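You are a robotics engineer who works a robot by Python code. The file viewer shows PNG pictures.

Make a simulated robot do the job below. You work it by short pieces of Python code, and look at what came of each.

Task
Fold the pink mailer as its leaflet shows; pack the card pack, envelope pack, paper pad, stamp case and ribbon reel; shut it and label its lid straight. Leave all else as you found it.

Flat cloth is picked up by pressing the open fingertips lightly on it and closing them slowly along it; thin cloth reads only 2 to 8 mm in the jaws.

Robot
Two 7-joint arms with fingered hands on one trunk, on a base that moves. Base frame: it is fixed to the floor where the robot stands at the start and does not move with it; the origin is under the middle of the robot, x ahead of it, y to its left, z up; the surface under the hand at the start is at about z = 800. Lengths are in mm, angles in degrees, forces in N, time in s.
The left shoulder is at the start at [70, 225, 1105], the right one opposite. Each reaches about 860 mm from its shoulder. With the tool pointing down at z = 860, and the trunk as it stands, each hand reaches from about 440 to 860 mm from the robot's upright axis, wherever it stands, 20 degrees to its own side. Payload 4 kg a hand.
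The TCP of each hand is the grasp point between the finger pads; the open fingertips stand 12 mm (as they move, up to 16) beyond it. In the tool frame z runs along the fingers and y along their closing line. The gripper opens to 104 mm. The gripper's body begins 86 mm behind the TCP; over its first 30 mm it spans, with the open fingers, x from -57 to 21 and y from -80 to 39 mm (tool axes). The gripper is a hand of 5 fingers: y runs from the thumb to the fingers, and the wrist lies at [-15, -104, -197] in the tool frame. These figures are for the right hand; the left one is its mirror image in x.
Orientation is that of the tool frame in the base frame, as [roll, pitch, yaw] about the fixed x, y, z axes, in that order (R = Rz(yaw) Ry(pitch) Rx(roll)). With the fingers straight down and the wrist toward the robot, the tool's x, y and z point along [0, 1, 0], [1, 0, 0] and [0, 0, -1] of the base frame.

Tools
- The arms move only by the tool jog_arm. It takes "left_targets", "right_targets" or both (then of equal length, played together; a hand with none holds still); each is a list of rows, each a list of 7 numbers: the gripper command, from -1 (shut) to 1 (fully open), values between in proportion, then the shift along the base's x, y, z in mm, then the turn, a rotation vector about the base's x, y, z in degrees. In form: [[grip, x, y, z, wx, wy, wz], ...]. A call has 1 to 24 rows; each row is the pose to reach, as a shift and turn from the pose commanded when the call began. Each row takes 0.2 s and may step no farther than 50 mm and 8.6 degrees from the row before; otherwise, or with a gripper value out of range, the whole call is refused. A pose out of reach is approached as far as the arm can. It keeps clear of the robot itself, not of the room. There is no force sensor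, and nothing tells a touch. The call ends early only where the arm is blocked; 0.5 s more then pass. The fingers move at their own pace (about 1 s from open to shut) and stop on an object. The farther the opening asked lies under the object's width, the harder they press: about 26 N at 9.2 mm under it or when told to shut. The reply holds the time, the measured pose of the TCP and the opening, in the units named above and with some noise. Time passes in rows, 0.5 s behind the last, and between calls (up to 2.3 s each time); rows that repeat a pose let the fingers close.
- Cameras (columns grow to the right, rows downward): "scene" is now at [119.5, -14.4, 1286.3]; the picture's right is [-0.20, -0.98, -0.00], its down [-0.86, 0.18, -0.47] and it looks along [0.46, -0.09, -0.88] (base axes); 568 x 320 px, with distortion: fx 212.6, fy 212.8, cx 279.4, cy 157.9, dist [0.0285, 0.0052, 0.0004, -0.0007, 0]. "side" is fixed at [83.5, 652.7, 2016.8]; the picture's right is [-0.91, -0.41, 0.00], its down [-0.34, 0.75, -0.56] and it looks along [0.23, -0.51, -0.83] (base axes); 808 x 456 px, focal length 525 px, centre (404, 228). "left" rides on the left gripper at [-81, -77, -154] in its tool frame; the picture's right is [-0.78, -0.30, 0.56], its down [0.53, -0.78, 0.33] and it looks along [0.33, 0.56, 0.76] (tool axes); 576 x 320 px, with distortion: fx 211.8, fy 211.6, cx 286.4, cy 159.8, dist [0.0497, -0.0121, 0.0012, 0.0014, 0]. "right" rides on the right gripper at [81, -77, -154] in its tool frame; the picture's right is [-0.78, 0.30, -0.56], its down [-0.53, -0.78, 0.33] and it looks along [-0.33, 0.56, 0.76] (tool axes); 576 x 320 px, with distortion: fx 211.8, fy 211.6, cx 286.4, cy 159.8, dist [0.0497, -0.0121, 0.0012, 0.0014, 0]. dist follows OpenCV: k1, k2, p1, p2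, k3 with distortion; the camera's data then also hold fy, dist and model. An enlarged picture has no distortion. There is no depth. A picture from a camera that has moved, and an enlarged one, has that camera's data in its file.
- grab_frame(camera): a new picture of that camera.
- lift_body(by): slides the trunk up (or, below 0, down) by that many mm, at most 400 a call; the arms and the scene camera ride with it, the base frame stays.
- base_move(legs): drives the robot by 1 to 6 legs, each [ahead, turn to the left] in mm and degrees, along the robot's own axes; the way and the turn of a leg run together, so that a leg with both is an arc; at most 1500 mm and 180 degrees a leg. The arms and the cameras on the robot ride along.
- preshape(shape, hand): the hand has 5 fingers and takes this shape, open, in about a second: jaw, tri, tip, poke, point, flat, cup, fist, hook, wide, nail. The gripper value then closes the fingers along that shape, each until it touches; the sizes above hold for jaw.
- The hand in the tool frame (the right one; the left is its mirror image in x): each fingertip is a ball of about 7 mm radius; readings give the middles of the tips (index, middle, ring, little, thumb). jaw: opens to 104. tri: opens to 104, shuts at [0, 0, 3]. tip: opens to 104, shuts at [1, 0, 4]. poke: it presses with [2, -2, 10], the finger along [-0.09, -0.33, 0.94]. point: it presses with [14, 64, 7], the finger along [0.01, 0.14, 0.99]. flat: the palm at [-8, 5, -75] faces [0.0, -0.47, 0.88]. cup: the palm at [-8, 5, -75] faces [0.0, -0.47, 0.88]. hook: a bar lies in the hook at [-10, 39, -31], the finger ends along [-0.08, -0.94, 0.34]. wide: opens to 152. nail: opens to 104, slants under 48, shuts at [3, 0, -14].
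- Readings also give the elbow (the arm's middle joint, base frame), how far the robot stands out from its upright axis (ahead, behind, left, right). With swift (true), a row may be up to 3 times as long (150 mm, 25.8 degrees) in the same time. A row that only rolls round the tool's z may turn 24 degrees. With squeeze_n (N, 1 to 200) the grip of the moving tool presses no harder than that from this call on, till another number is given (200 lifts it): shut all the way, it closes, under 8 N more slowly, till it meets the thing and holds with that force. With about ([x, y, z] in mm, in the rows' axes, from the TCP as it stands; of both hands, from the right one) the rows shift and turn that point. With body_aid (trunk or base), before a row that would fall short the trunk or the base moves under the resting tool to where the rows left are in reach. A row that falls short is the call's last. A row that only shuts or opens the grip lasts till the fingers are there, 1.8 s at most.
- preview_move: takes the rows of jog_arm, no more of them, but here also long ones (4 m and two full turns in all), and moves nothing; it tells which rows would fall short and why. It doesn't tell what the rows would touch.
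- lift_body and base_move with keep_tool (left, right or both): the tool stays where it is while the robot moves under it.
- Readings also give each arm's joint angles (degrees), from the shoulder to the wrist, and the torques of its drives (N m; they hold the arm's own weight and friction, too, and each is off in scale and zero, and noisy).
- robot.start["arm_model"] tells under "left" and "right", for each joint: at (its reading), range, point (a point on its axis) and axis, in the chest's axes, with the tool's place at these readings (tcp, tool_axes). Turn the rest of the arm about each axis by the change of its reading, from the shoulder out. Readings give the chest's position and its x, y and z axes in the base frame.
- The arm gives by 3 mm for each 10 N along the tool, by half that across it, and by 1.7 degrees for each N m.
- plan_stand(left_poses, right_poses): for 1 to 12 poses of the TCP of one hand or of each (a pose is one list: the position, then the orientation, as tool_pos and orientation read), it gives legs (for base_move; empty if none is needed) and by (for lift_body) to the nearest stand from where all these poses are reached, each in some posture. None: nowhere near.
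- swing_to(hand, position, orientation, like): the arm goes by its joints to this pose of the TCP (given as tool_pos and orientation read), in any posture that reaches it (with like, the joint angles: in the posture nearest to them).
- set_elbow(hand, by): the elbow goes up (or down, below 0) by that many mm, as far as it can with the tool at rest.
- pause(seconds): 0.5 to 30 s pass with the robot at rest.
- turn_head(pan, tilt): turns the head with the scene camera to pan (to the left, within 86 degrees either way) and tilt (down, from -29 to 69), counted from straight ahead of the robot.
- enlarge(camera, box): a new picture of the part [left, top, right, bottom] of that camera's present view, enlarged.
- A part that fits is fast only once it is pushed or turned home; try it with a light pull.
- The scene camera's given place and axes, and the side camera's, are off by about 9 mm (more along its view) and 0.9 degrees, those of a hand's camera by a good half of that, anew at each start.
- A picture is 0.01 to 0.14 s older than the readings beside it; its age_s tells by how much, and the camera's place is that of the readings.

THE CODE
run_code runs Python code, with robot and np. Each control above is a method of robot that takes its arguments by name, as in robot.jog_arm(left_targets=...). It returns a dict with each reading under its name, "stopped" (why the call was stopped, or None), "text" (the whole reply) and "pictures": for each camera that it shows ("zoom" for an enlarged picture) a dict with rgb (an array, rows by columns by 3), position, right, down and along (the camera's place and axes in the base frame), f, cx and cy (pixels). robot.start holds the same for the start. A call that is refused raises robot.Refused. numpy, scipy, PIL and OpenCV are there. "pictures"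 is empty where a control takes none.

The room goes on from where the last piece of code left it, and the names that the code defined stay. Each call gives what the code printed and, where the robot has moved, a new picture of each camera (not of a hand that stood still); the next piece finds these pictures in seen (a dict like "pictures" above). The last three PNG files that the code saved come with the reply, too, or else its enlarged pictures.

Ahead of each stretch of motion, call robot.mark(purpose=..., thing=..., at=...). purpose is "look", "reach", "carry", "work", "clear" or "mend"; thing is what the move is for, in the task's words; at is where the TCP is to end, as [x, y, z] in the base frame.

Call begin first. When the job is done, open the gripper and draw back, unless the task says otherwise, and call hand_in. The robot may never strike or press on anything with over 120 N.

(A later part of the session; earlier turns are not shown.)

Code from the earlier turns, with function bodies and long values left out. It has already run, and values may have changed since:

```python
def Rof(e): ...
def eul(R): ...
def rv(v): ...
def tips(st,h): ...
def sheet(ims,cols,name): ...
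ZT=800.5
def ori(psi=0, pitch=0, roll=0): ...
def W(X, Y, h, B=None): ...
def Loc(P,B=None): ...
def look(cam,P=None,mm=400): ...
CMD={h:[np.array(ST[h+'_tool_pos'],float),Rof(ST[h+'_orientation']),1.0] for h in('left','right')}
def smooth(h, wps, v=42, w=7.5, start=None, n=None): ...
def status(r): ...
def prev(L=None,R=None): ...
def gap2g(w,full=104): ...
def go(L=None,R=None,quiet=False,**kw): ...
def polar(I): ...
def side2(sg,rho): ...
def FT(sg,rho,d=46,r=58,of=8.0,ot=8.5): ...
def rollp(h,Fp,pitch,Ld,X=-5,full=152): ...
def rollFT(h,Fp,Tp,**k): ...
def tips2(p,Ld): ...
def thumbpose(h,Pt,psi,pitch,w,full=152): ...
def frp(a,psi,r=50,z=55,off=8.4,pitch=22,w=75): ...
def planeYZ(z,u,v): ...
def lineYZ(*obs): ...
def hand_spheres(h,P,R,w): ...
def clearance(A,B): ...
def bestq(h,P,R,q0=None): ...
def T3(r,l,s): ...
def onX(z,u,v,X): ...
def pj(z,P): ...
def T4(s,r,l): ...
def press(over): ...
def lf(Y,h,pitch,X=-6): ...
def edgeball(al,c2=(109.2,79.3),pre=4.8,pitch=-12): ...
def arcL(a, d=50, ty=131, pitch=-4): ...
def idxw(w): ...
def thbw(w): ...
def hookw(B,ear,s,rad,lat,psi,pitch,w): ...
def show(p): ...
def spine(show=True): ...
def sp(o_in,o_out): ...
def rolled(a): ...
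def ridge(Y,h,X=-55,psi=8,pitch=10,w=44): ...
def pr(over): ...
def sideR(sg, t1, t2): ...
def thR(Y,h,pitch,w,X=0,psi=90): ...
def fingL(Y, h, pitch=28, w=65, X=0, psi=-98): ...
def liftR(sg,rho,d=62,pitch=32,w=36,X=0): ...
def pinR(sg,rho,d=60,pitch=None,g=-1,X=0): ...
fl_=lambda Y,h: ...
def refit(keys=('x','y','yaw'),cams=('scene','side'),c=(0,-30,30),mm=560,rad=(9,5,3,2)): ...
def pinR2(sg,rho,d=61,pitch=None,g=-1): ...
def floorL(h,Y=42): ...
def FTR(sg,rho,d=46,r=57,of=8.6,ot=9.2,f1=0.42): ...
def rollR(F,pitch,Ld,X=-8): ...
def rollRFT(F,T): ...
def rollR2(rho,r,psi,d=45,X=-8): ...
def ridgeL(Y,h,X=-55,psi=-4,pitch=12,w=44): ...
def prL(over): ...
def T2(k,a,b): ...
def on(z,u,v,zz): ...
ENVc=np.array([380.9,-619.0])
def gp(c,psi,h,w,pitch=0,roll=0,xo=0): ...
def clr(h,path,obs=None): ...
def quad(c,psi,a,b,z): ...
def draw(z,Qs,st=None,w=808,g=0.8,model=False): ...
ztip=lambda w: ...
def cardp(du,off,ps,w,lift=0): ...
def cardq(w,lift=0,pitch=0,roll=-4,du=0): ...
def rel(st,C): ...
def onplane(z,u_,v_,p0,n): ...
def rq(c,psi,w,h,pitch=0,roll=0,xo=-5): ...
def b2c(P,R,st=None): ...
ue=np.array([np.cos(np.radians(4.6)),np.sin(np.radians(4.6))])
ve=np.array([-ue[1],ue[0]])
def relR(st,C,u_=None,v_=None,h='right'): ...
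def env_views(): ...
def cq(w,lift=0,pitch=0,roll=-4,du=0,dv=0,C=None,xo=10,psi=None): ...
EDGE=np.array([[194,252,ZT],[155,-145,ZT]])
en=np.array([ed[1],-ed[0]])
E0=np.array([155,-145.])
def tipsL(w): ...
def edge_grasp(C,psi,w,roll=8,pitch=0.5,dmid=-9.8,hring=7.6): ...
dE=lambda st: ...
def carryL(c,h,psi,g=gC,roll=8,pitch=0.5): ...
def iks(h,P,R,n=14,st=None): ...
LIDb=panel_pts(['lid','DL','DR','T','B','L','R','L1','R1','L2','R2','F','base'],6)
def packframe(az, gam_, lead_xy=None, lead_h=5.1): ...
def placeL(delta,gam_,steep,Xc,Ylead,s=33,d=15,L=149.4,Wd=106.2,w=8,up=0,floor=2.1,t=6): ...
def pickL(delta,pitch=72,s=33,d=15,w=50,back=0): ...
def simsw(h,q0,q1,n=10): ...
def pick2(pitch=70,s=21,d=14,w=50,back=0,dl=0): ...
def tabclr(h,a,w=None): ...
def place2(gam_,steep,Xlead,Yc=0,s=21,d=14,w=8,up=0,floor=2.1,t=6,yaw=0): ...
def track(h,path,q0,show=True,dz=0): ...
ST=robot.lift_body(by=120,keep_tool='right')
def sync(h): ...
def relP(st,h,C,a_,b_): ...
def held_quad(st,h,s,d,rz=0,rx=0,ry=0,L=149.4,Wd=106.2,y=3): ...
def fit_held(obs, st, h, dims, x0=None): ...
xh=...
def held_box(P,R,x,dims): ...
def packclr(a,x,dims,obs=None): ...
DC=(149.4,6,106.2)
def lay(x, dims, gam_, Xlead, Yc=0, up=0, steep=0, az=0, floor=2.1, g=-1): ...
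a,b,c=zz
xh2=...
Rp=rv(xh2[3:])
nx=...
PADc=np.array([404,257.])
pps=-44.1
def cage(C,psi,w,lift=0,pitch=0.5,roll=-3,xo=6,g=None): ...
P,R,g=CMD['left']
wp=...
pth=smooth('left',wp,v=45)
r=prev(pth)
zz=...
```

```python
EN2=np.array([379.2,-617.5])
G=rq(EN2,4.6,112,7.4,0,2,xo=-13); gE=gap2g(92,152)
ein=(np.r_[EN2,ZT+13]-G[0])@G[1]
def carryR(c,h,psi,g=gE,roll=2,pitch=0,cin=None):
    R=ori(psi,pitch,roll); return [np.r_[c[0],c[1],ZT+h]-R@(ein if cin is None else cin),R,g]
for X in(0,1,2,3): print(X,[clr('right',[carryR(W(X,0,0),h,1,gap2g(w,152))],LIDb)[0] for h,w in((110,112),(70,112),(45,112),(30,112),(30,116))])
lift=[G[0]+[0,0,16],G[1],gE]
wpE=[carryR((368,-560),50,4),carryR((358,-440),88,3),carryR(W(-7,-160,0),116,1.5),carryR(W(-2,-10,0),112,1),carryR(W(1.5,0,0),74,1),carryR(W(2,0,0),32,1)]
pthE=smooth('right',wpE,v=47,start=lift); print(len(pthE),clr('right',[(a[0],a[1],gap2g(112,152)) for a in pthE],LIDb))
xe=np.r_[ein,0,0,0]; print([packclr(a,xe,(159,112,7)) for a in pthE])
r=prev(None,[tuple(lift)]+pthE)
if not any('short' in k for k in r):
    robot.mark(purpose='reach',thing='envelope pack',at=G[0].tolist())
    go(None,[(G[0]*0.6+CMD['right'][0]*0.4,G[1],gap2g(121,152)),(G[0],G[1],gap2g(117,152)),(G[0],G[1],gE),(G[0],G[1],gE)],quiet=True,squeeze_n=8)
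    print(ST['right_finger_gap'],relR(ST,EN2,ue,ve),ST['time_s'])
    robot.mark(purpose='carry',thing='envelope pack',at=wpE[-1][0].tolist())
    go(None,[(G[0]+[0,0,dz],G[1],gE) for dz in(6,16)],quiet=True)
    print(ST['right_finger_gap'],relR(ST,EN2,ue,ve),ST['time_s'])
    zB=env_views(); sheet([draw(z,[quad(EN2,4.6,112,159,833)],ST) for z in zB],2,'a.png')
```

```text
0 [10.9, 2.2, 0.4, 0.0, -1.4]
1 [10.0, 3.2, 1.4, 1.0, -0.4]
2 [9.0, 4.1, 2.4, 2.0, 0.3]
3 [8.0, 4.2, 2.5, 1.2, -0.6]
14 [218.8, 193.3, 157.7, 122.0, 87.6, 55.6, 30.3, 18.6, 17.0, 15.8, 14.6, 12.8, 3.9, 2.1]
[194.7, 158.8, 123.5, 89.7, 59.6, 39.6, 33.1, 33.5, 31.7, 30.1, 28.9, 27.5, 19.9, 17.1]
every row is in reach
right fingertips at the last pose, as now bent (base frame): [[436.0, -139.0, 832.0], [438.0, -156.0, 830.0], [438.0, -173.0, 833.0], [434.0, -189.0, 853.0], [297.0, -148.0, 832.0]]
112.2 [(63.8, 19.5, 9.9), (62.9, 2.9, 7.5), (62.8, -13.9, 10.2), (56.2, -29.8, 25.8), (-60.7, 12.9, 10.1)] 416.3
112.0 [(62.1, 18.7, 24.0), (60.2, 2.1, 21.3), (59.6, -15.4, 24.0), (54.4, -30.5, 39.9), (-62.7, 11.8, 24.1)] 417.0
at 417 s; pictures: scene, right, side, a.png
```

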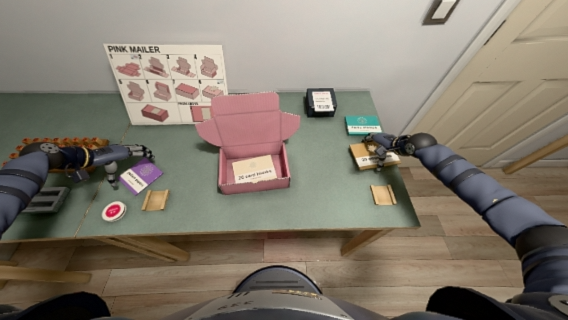

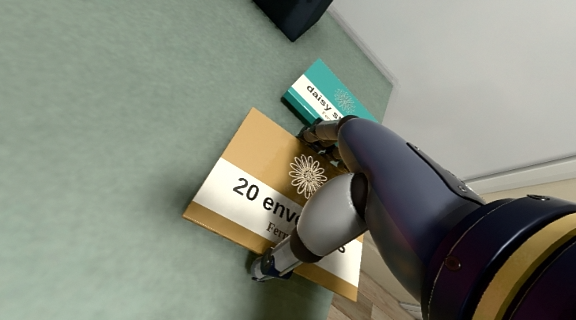

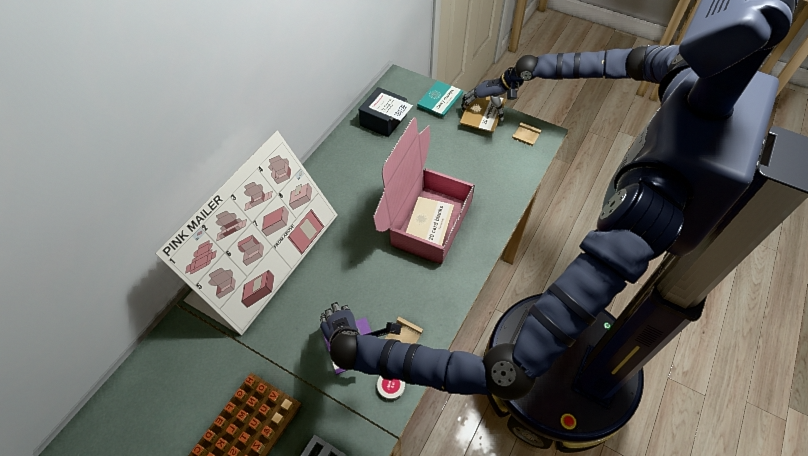

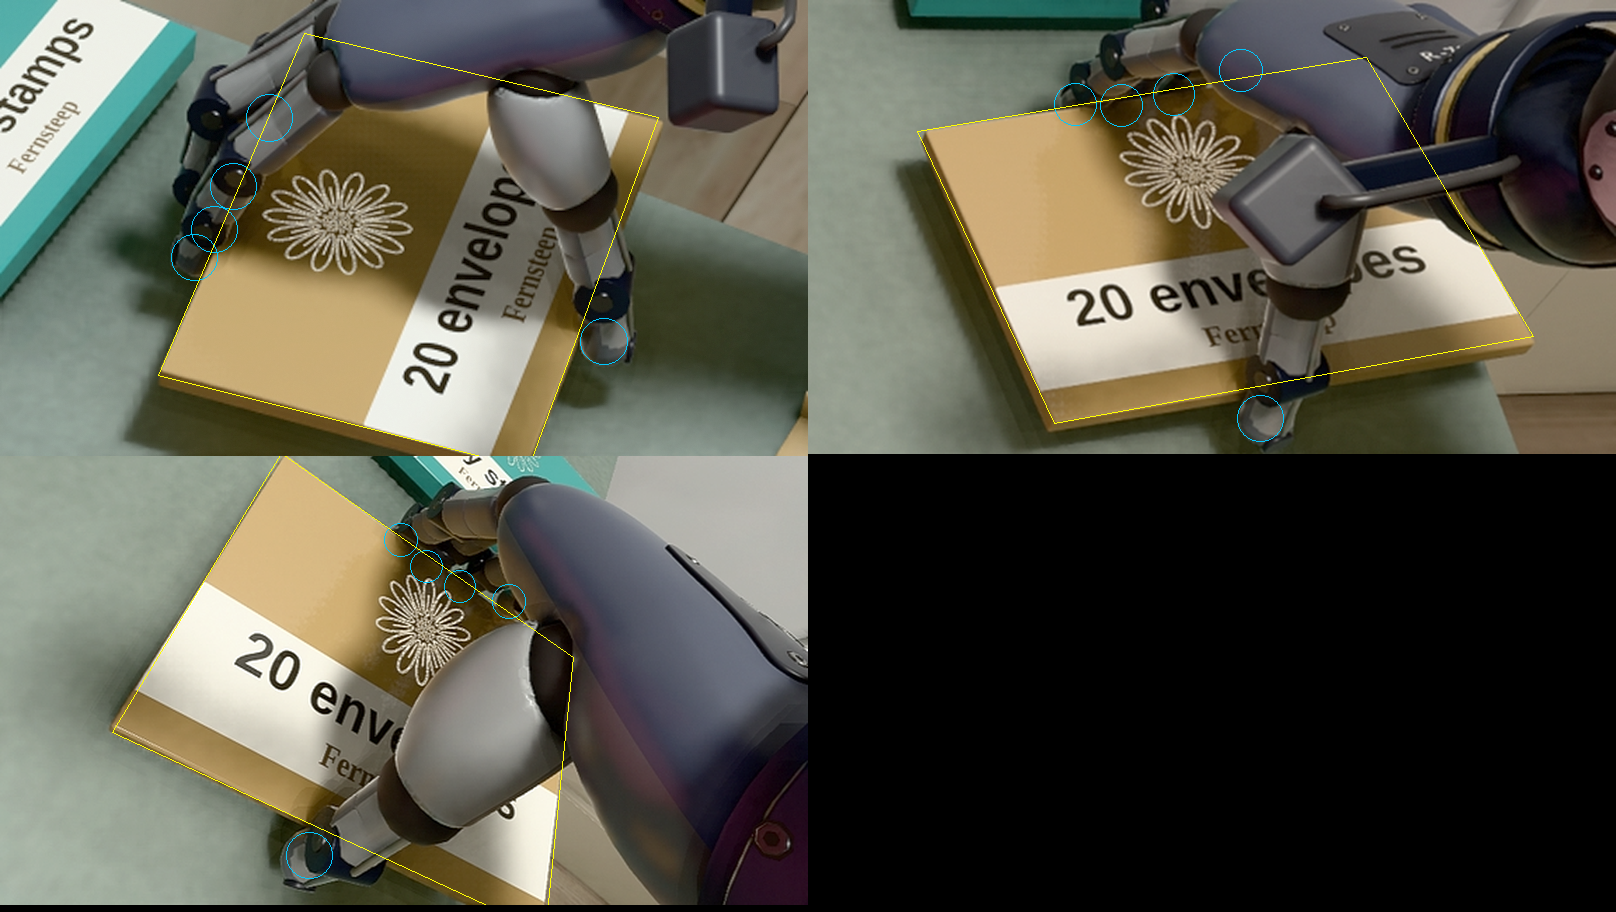

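```python
wpE=[carryR((370,-565),44,4),carryR((358,-450),78,3),carryR(W(-7,-165,0),114,1.5),carryR(W(-2,-12,0),112,1),carryR(W(1.5,0,0),76,1),carryR(W(2,0,0),31,1)]
pthE=smooth('right',wpE,v=45); print(len(pthE),[packclr(a,xe,(159,112,7)) for a in pthE])
go(None,pthE)
zz=[look(cam,W(0,0,30),330) for cam in('scene','side','right')]
sheet([draw(z,[quad(W(2,0,0)[:2],1,112,159,ZT+34.5)],ST) for z in zz],2,'a.png')
```

```text
14 [195.0, 159.6, 124.8, 91.3, 60.7, 39.0, 31.3, 33.1, 31.3, 29.9, 28.8, 27.2, 20.0, 17.0]
left loc [ 42.4 414.3  44.7] err [ 0.6  3.1 -4.9] dang 0.4 gap 126.1 wide q [20, 56, -24, 60, 98, -56, -65] elb [-309.  460.  332.]
   index [ 87.6 361.8  48.3] middle [ 99.6 372.6  47. ] thumb [ -7.1 464.6  48.5]
right loc [ 1.5 12.7 27.8] err [-0.5 -0.3  1.1] dang 0.3 gap 111.5 wide q [30, 0, -61, 77, -3, -69, 56] elb [-306. -242.  223.]
   index [64.6 19.  28.1] middle [62.8  2.4 25.5] thumb [-58.5  13.1  28.2]
t 420.4 chest [-153.8, -179.5, 1306.9] stopped None
at 420 s; pictures: scene, right, side, a.png
```

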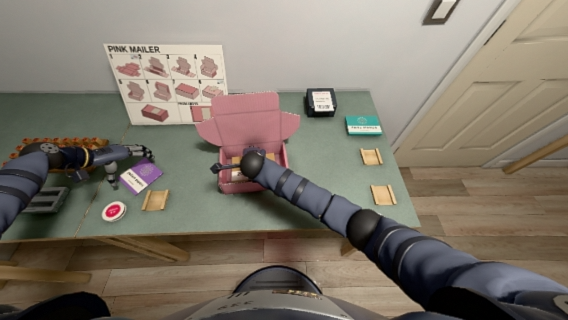

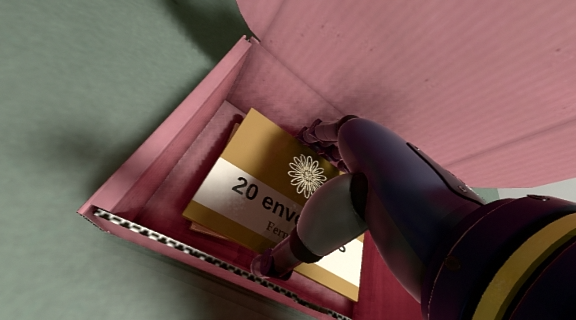

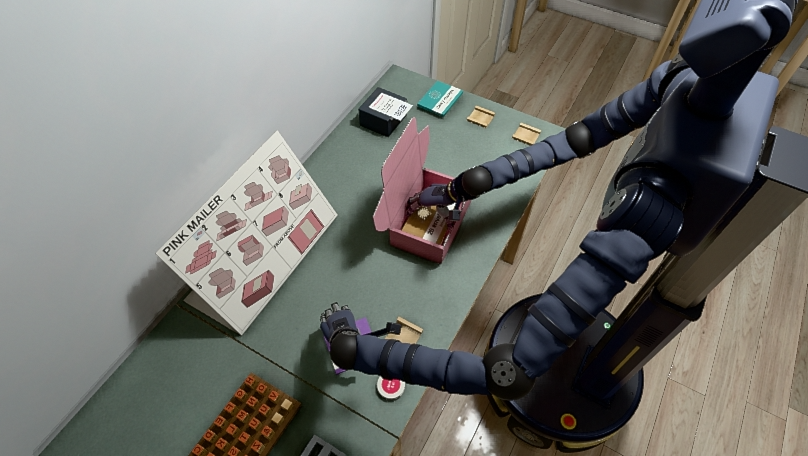

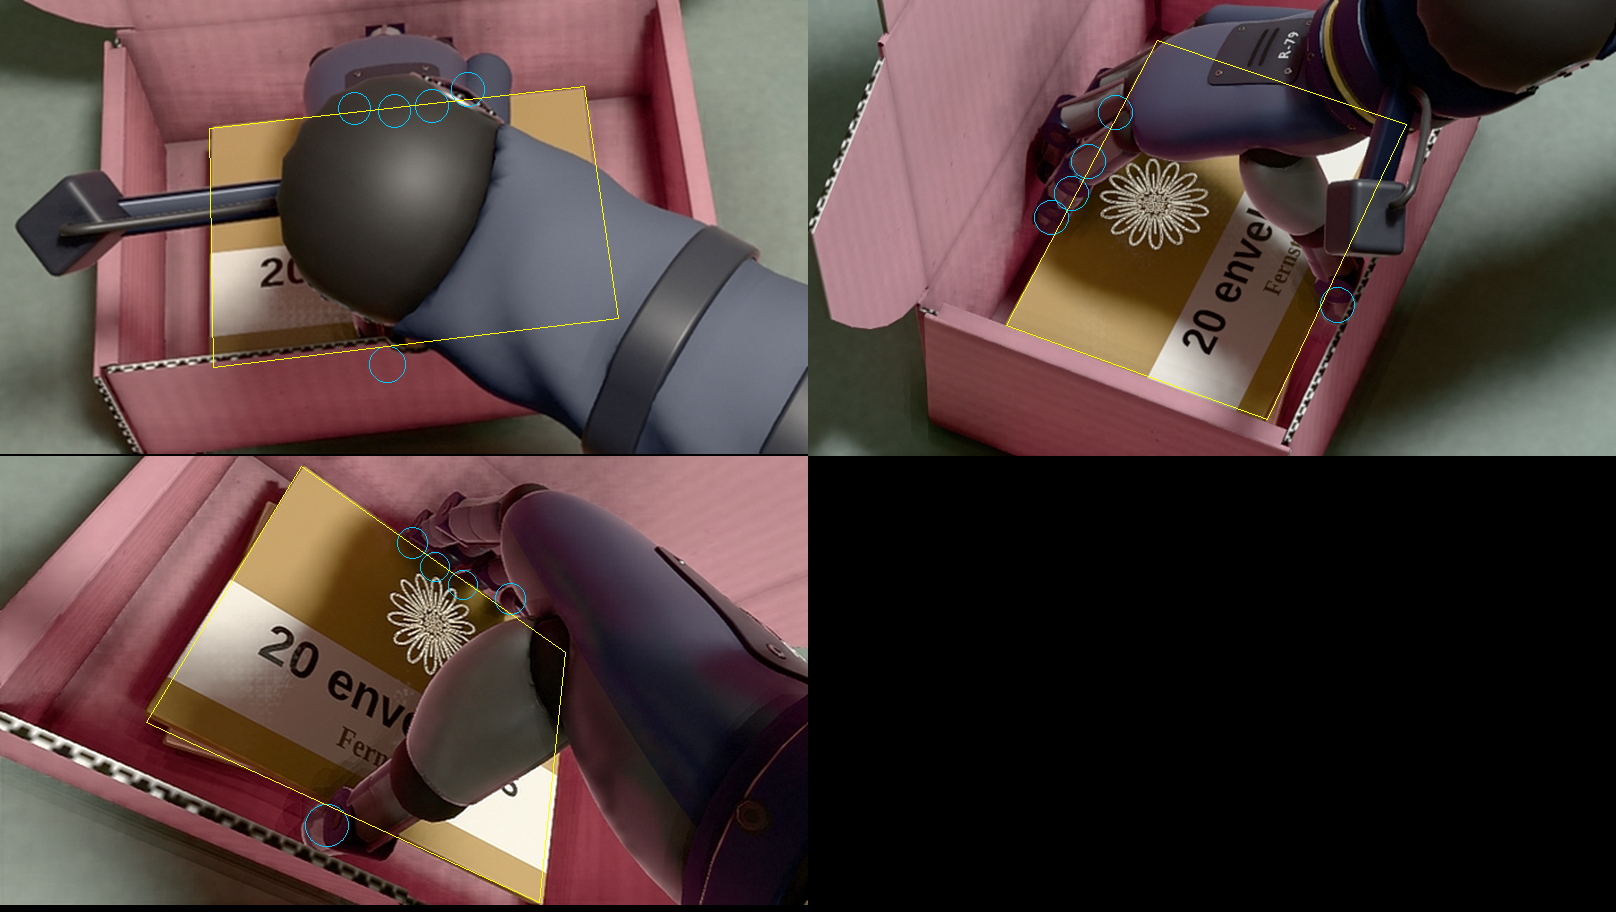

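```python
CMD['left'][0]=CMD['left'][0]+np.array([0,2.2,-3.2])
P,R,g=CMD['right']; P1=P+[0,0,-11]; g116=gap2g(116,152)
go(None,[(P+[0,0,-6],R,g),(P1,R,g),(P1,R,g116)],quiet=True)
print(ST['right_finger_gap'],[Loc(q).round(1).tolist() for q in tips(ST,'right')])
z=look('right',W(0,0,15),330); im0=draw(z,[quad(W(2,0,0)[:2],1,112,159,ZT+15)],ST)
robot.mark(purpose='clear',thing='envelope pack',at=W(-5,-40,130).tolist())
go(None,[(P1+[0,0,8],R,g116),(P1+[0,0,22],R,gap2g(108,152)),(P1+[0,0,55],R,gap2g(100,152)),(P1+[-3,0,92],R,gap2g(100,152))],quiet=True)
zz=[look(cam,W(0,0,30),330) for cam in('scene','side','right')]
sheet([im0]+[draw(z,[quad(W(2,0,0)[:2],1,112,159,ZT+15)],ST) for z in zz],2,'a.png')
```

```text
116.6 [[62.8, 20.0, 18.9], [60.7, 3.1, 17.0], [61.6, -13.6, 18.1], [54.5, -28.9, 35.2], [-63.7, 14.2, 18.6]]
at 423 s; pictures: scene, right, side, a.png
```

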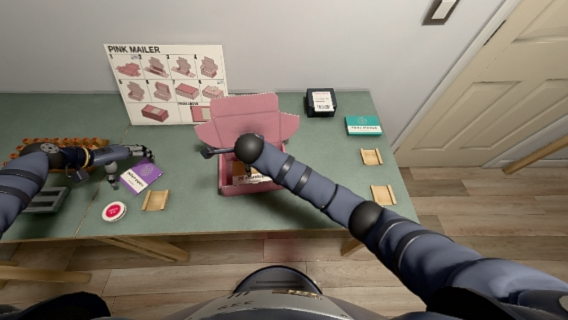

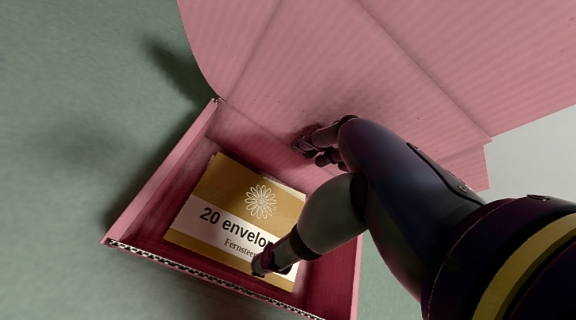

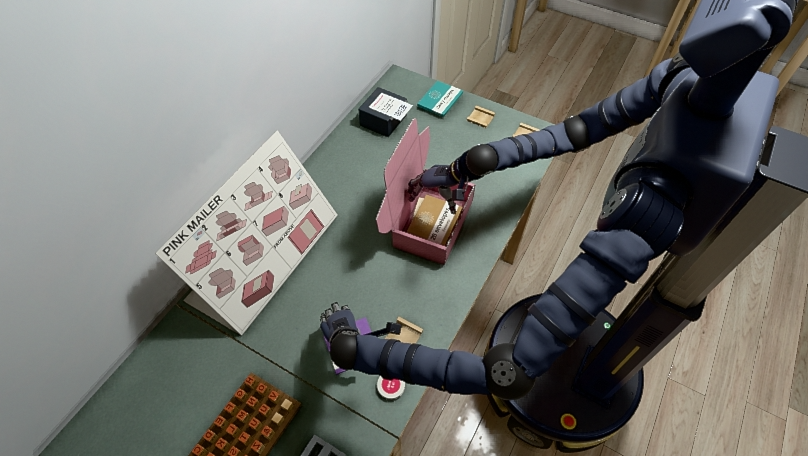

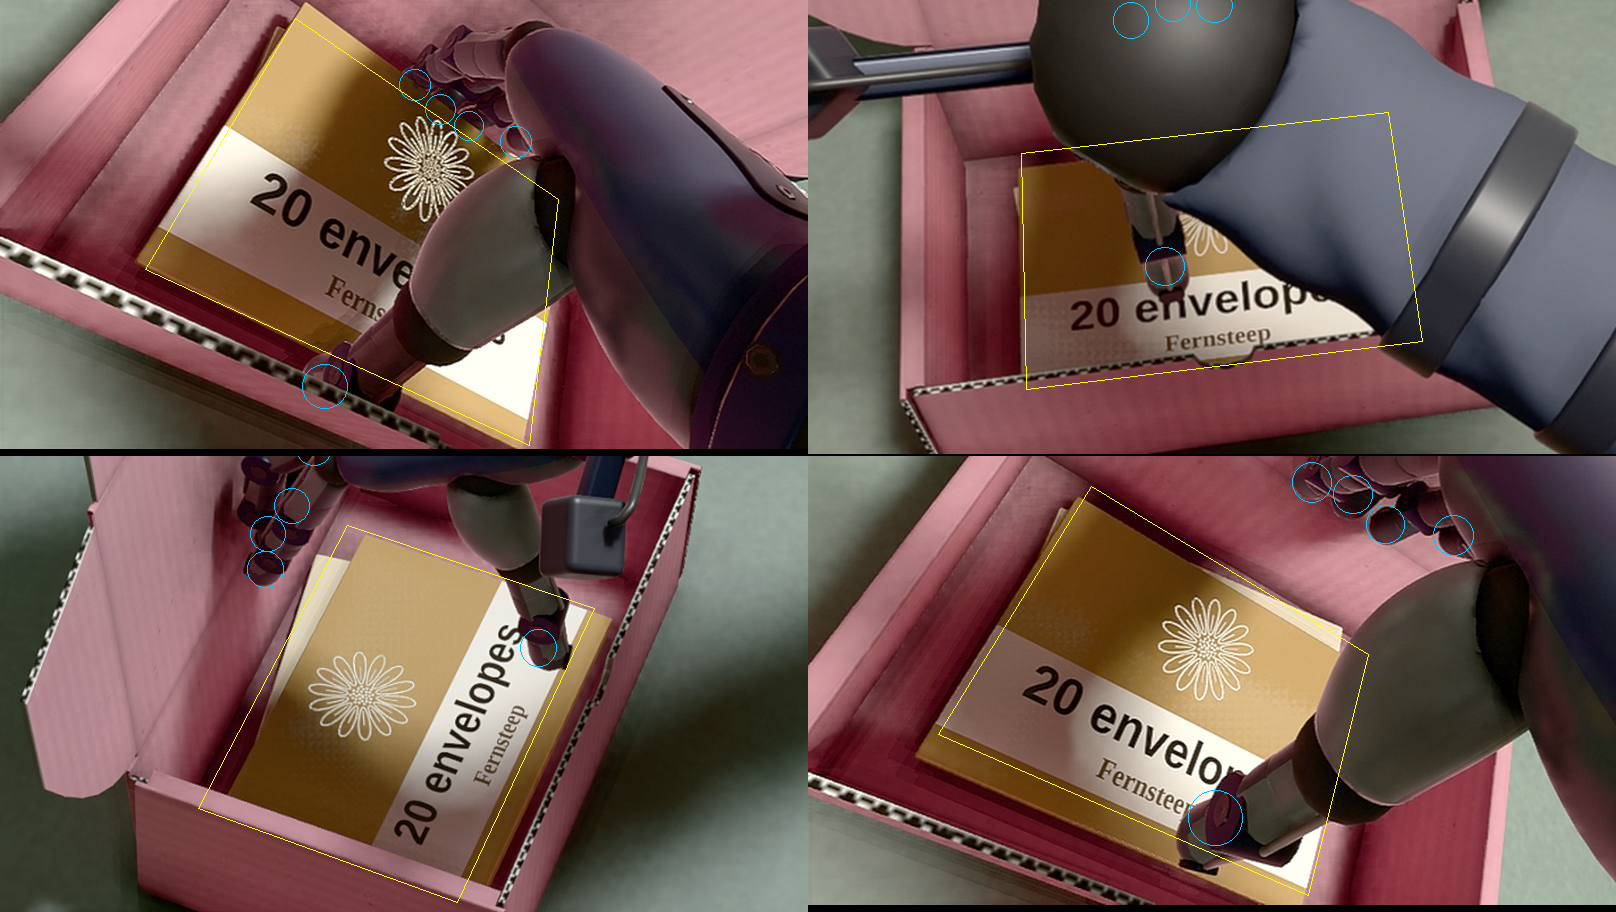

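```python
from matplotlib.path import Path as _P
```

```text
Traceback (most recent call last):
  File "code245", line 1, in <module>
    from matplotlib.path import Path as _P
ModuleNotFoundError: No module named 'matplotlib'
at 423 s; pictures: none, as the robot has not moved
```

```python
STAND=np.array([[259,150],[327,140],[337,212],[268,221.]])
def poly_d(A,B):
    def pts(Q): return np.concatenate([np.linspace(a,b,25) for a,b in zip(Q,np.roll(Q,-1,0))])
    return round(float(np.linalg.norm(pts(A)[:,None]-pts(B)[None],axis=2).min()),0)
BOXP=np.array([W(x,y,0)[:2] for x,y in((-85,118),(80,118),(80,-118),(-85,-118))])
PADc=np.array([403.3,256.3]); g108=107.5
way=[((434,175),-42),((425,90),-38),((335,52),-38),((235,50),-38)]
wp=[cage(np.array(c),p_,110,-0.6,xo=2,g=g108) for c,p_ in way]
A2=cage(PADc,pps,121,0,xo=2); A3=cage(PADc,pps,110,-0.6,xo=2,g=g108)
p=smooth('left',[cage(PADc,pps,123,12,xo=2),A2],v=20); p+=[((A2[0]+A3[0])/2,A3[1],gap2g(113,152)),tuple(A3)]
pth=smooth('left',wp,v=34,start=A3)
def pq(a): 
    c=(a[0]+a[1]@[2,0,0])[:2]; ps_=np.degrees(np.arctan2(a[1][1,1],a[1][0,1])); return quad(c,ps_,110,110,0)[:,:2]
print([(poly_d(pq(a),STAND),poly_d(pq(a),BOXP)) for a in pth]); print(clr('left',pth,LIDb))
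STc=np.array([533,-630.]); sps=-7.2
pR=smooth('right',[[W(-12,-120,128),ori(-1,0,1),gap2g(108,152)],[np.r_[430,-520,ZT+120],ori(-5,0,0),gap2g(116,152)],[np.r_[480,-600,ZT+95],ori(sps,0,0),gap2g(116,152)]],v=45); print(len(p),len(pth),len(pR),clr('right',pR,LIDb))
r=prev(p+pth,pR)
```

```text
[(12.0, 188.0), (20.0, 156.0), (27.0, 123.0), (36.0, 85.0), (52.0, 55.0), (50.0, 37.0), (31.0, 23.0), (11.0, 16.0), (17.0, 16.0), (22.0, 16.0), (39.0, 36.0)]
[184.1, 154.9, 123.5, 88.1, 61.3, 49.6, 48.7, 42.4, 41.8, 41.8, 42.9]
5 11 11 [24.0, 26.6, 26.9, 23.9, 32.6, 66.5, 105.7, 142.2, 147.6, 155.9, 169.6]
every row is in reach
left fingertips at the last pose, as now bent (base frame): [[284.0, 1.0, 814.0], [296.0, 14.0, 813.0], [305.0, 27.0, 815.0], [313.0, 42.0, 835.0], [179.0, 92.0, 813.0]]
right fingertips at the last pose, as now bent (base frame): [[537.0, -601.0, 892.0], [538.0, -618.0, 892.0], [534.0, -634.0, 894.0], [530.0, -650.0, 914.0], [421.0, -593.0, 893.0]]
at 423 s; pictures: scene, side
```

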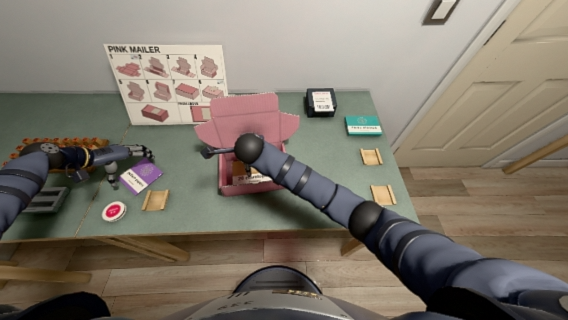

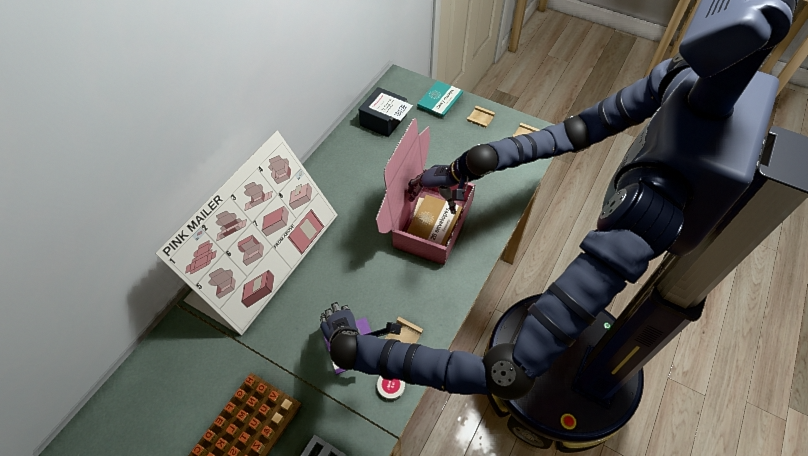

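```python
way=[((435,175),-38),((420,85),-26),((335,47),-23),((235,48),-30)]
wp=[cage(np.array(c),p_,110,-0.6,xo=2,g=g108) for c,p_ in way]
pth=smooth('left',wp,v=34,start=A3)
print([(poly_d(pq(a),STAND),poly_d(pq(a),BOXP)) for a in pth]); print(clr('left',pth,LIDb))
p=smooth('left',[cage(PADc,pps,123,12,xo=2),A2],v=20,n=8); p+=[((A2[0]+A3[0])/2,A3[1],gap2g(114,152)),(A3[0],A3[1],gap2g(110,152)),tuple(A3)]
robot.mark(purpose='reach',thing='paper pad',at=A3[0].tolist())
go(p,pR,quiet=True,squeeze_n=8)
def ax(psi): return np.array([np.cos(np.radians(psi)),np.sin(np.radians(psi))]),np.array([-np.sin(np.radians(psi)),np.cos(np.radians(psi))])
print(ST['left_finger_gap'],relP(ST,'left',PADc,*ax(pps)))
hs=[q[2]-ZT for q in tips(ST,'left')[[0,1,4]]]
if max(hs)<10.5:
    robot.mark(purpose='carry',thing='paper pad',at=wp[-1][0].tolist())
    go(pth,quiet=True,squeeze_n=6)
    C7=np.array([235,48.]); print(ST['left_finger_gap'],relP(ST,'left',C7,*ax(-30)))
else: C7=PADc
zz=[look(cam,np.r_[C7,806],300) for cam in('left','scene','side')]
zb=look('side',W(0,0,40),380)
sheet([draw(z,[quad(C7,-30,110,110,ZT+6),EDGE],ST) for z in zz]+[draw(zb,[],None,model=True)],2,'a.png')
```

```text
[(11.0, 188.0), (22.0, 156.0), (29.0, 124.0), (42.0, 88.0), (52.0, 57.0), (46.0, 38.0), (22.0, 22.0), (24.0, 16.0), (27.0, 16.0), (31.0, 16.0), (45.0, 28.0)]
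[184.7, 155.9, 124.8, 90.3, 62.8, 50.1, 55.5, 49.8, 48.4, 47.2, 46.6]
108.6 [(61.1, -7.1, 11.0), (62.7, 10.5, 8.8), (60.3, 26.1, 11.0), (54.2, 42.2, 28.3), (-61.4, -1.5, 8.7)]
at 426 s; pictures: scene, right, left, side, a.png
```

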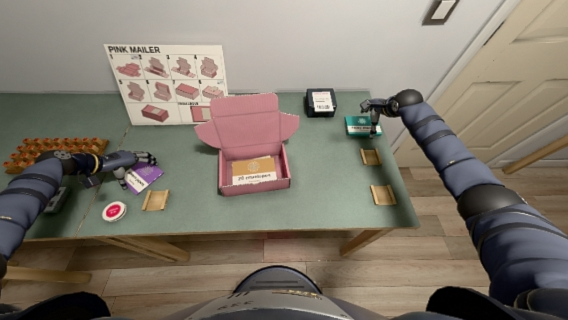

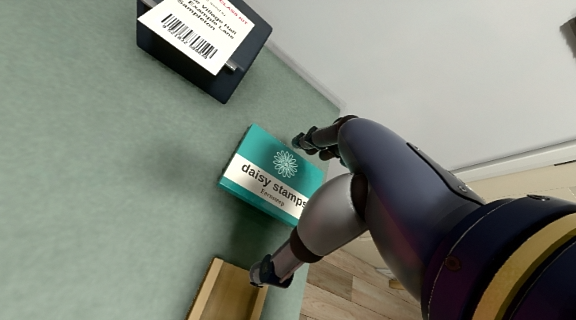

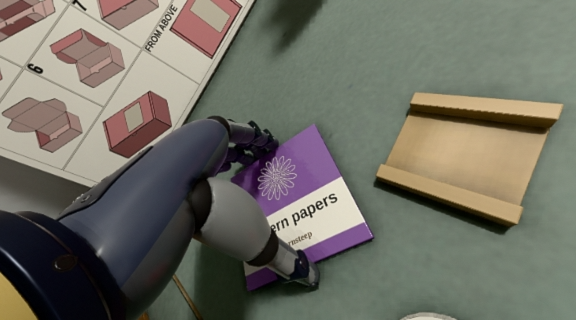

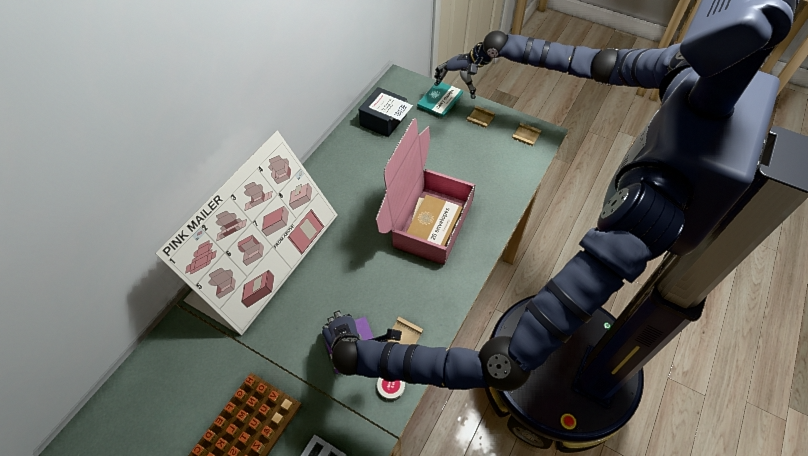

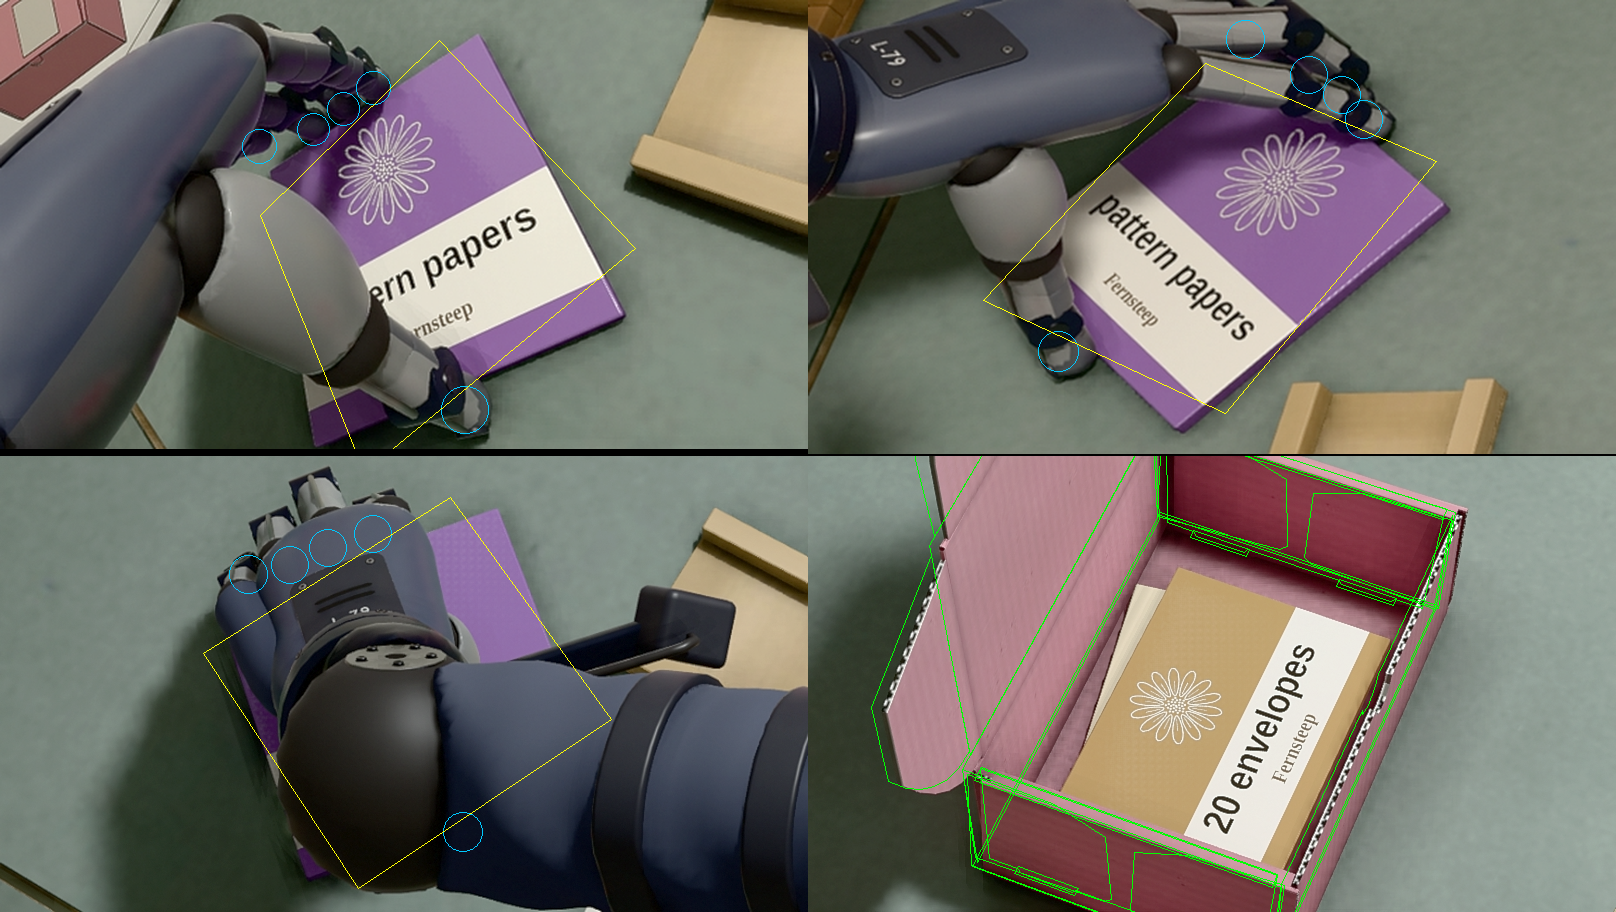

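```python
pth=[(a[0]-[0,0,1.6],a[1],a[2]) for a in pth]
robot.mark(purpose='carry',thing='paper pad',at=wp[-1][0].tolist())
go([(A3[0]-[0,0,1.6]+[2,-3,0],A3[1],A3[2])]+pth,quiet=True,squeeze_n=6)
C7=np.array([235,48.]); print(ST['left_finger_gap'],relP(ST,'left',C7,*ax(-30)))
zz=[look(cam,np.r_[C7,806],300) for cam in('left','scene','side')]
sheet([draw(z,[quad(C7,-30,110,110,ZT+6),EDGE],ST) for z in zz],2,'a.png')
```

```text
109.0 [(63.4, -4.3, 13.0), (67.8, 11.2, 10.8), (66.7, 28.4, 12.4), (58.9, 43.9, 29.5), (-52.9, 1.1, 8.2)]
at 429 s; pictures: scene, left, side, a.png
```

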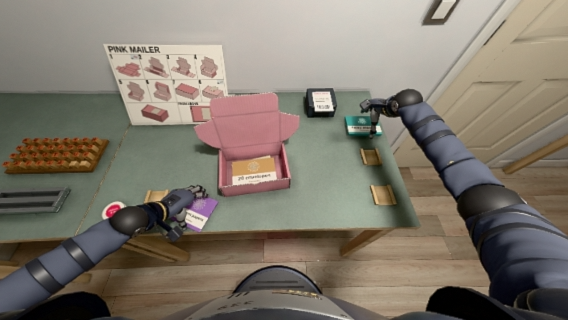

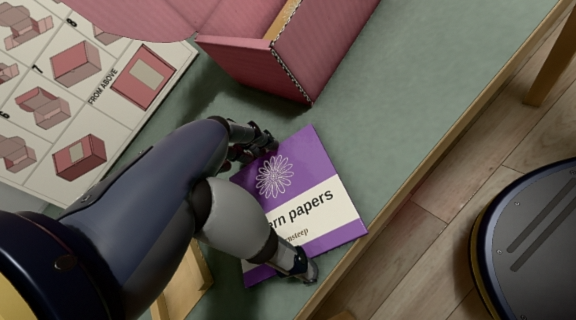

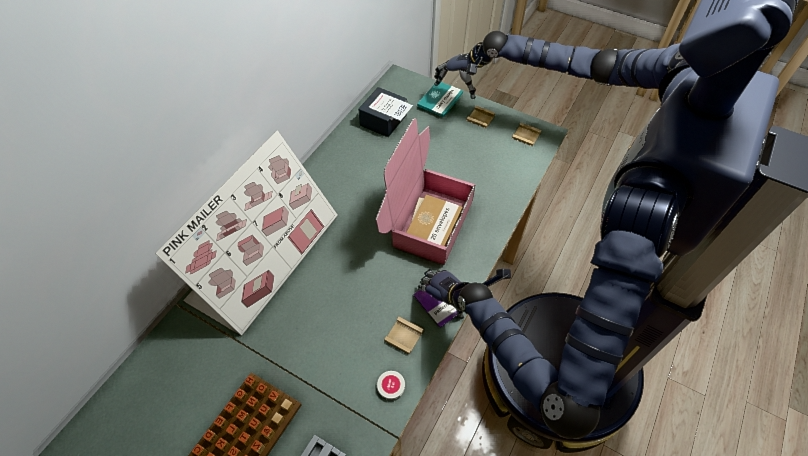

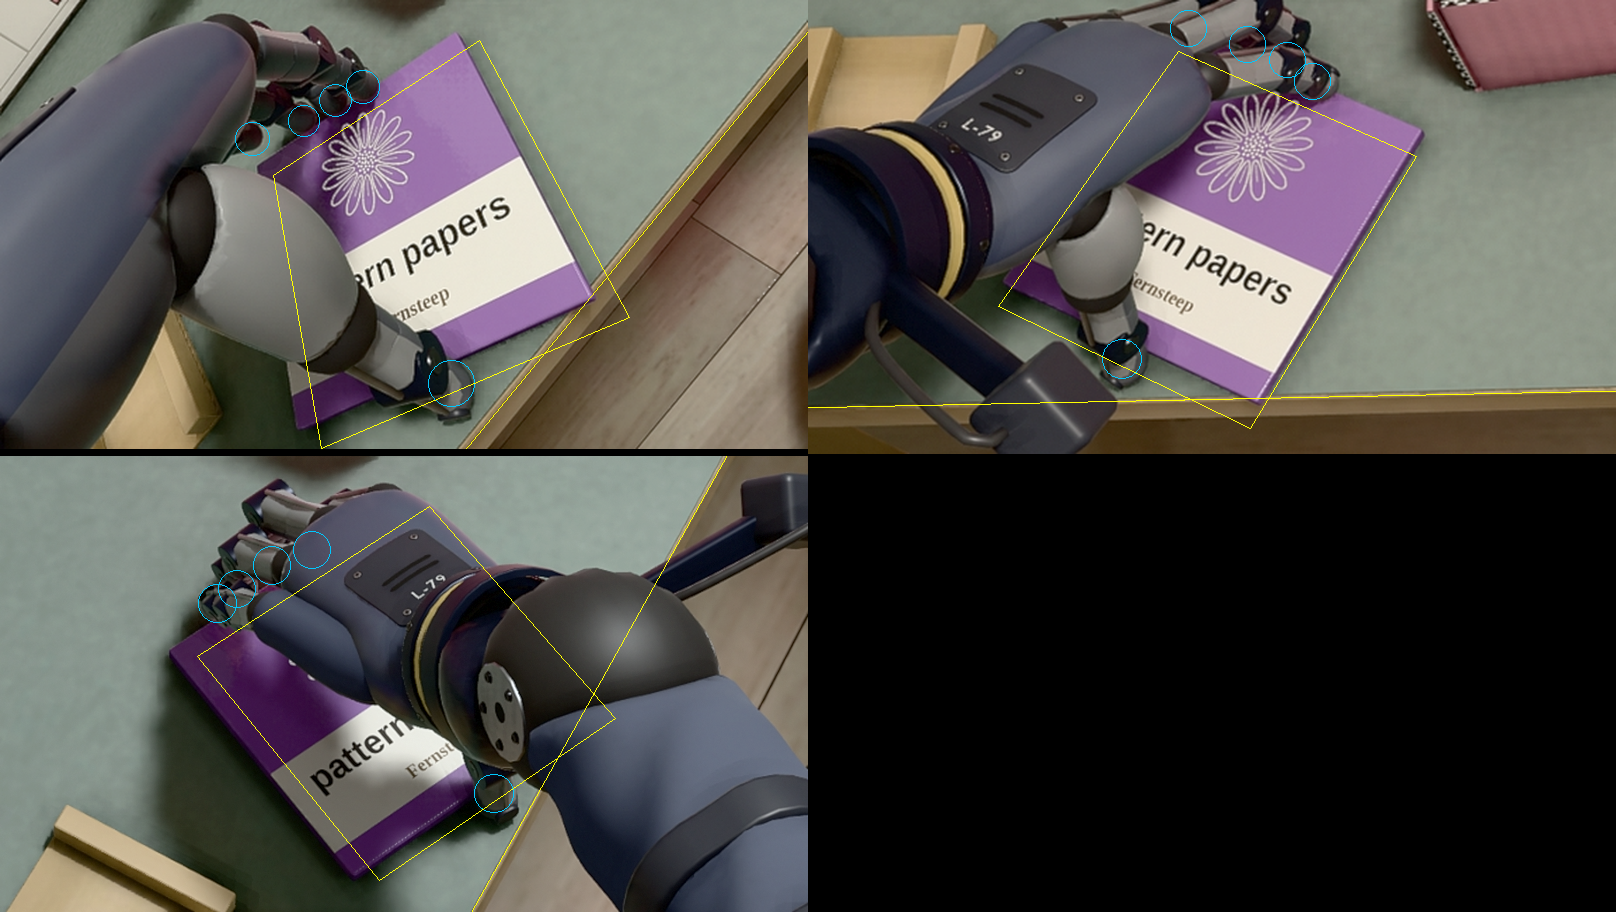

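```python
status(ST); print(ST['left_tool_pos'],CMD['left'][0].round(1),np.array(ST['left_fingertips']).tolist(), eul(Rof(ST['left_orientation'])), eul(CMD['left'][1]))
a,b,c=zz
Q={'nr':[on(a,591,293,ZT+6),on(b,449,398,ZT+6)],'fr':[on(a,458,33,ZT+6),on(b,613,130,ZT+6)],'nl':[on(a,296,422,ZT+6),on(b,195,277,ZT+6),on(c,354,414,ZT+6)],'fl':[on(c,169,196,ZT+6)]}
for k,vv in Q.items(): print(k,[q[:2].round(1).tolist() for q in vv])
m={k:np.mean(vv,0)[:2] for k,vv in Q.items()}; C8=(m['nr']+m['fr']+m['nl']+m['fl'])/4; d=m['fr']-m['nr']+m['fl']-m['nl']; ps8=np.degrees(np.arctan2(d[1],d[0])); print(C8,ps8,(C8-E0)@en)
```

```text
left loc [-123.   208.    11.3] err [4.7 0.1 4.4] dang 0.9 gap 109.0 wide q [-15, 56, -26, 114, 30, -34, 20] elb [-420.  476.  318.]
   index [-74.6 173.2  13. ] middle [-62.8 184.2  10.8] thumb [-171.5  237.8    8.2]
right loc [ 105.8 -443.    95.9] err [-0.7 -0.3  0.9] dang 0.4 gap 112.9 wide q [41, 35, -36, 65, 39, -53, 15] elb [-309. -447.  311.]
   index [ 168.4 -446.5   94.4] middle [ 169.  -463.1   95.9] thumb [  41.1 -433.8   97.5]
t 429.2 chest [-155.1, -181.7, 1308.3] stopped None
[238.7, 46.5, 811.8] [234.   46.3 807.4] [[-4.8, 59.5, 0.0], [10.8, 63.8, 1.5], [27.9, 62.7, -0.9], [42.5, 55.4, -19.0], [0.6, -56.9, 1.7]] [178.6   2.8  59.9] [179.5    3.    59.97]
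nr [[171.3, 28.5], [170.4, 26.4]]
fr [[266.5, -26.7], [265.7, -28.3]]
nl [[228.7, 125.6], [225.8, 123.2], [224.6, 123.3]]
fl [[320.5, 71.0]]
[245.95  48.74] -29.70444184760888 71.57505497973544
at 429 s; pictures: none, as the robot has not moved
```

```python
C9=C8-54*en
u8,v8=ax(ps8)
H0=cage(C8-1*u8,ps8,116,-1.0,xo=5); H1=cage(C9-3*u8,ps8,116,-1.0,xo=5)
robot.mark(purpose='carry',thing='paper pad',at=H1[0].tolist())
go([(CMD['left'][0]*0.5+H0[0]*0.5,H0[1],H0[2]),tuple(H0)]+[(H0[0]+(H1[0]-H0[0])*s,H0[1],H0[2]) for s in(0.15,0.45,0.75,0.93,1)],squeeze_n=8)
print(ST['left_finger_gap'],relP(ST,'left',C9,u8,v8))
zz=[look(cam,np.r_[C9,806],300) for cam in('left','scene','side')]
sheet([draw(z,[quad(C9,ps8,110,110,ZT+6),EDGE],ST) for z in zz],2,'a.png')
```

```text
left loc [-171.8  213.5    7.2] err [ 2.7 -0.1  0.6] dang 0.1 gap 114.3 wide q [-28, 57, -21, 119, 22, -31, 25] elb [-454.  483.  337.]
   index [-120.6  177.5    8.3] middle [-109.8  190.6    7. ] thumb [-224.7  245.6    6.8]
right loc [ 105.7 -442.9   96.1] err [-0.8 -0.2  1.1] dang 0.4 gap 112.9 wide q [41, 35, -36, 65, 39, -53, 15] elb [-309. -447.  311.]
   index [ 167.8 -445.6   95.6] middle [ 168.9 -463.    96.1] thumb [  41.  -433.7   97.7]
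t 431.1 chest [-155.3, -181.6, 1308.3] stopped None
114.3 [(61.8, -8.5, 8.3), (64.3, 8.3, 7.0), (64.5, 23.1, 9.8), (57.6, 40.7, 26.5), (-62.4, -3.2, 6.8)]
at 431 s; pictures: scene, left, side, a.png
```

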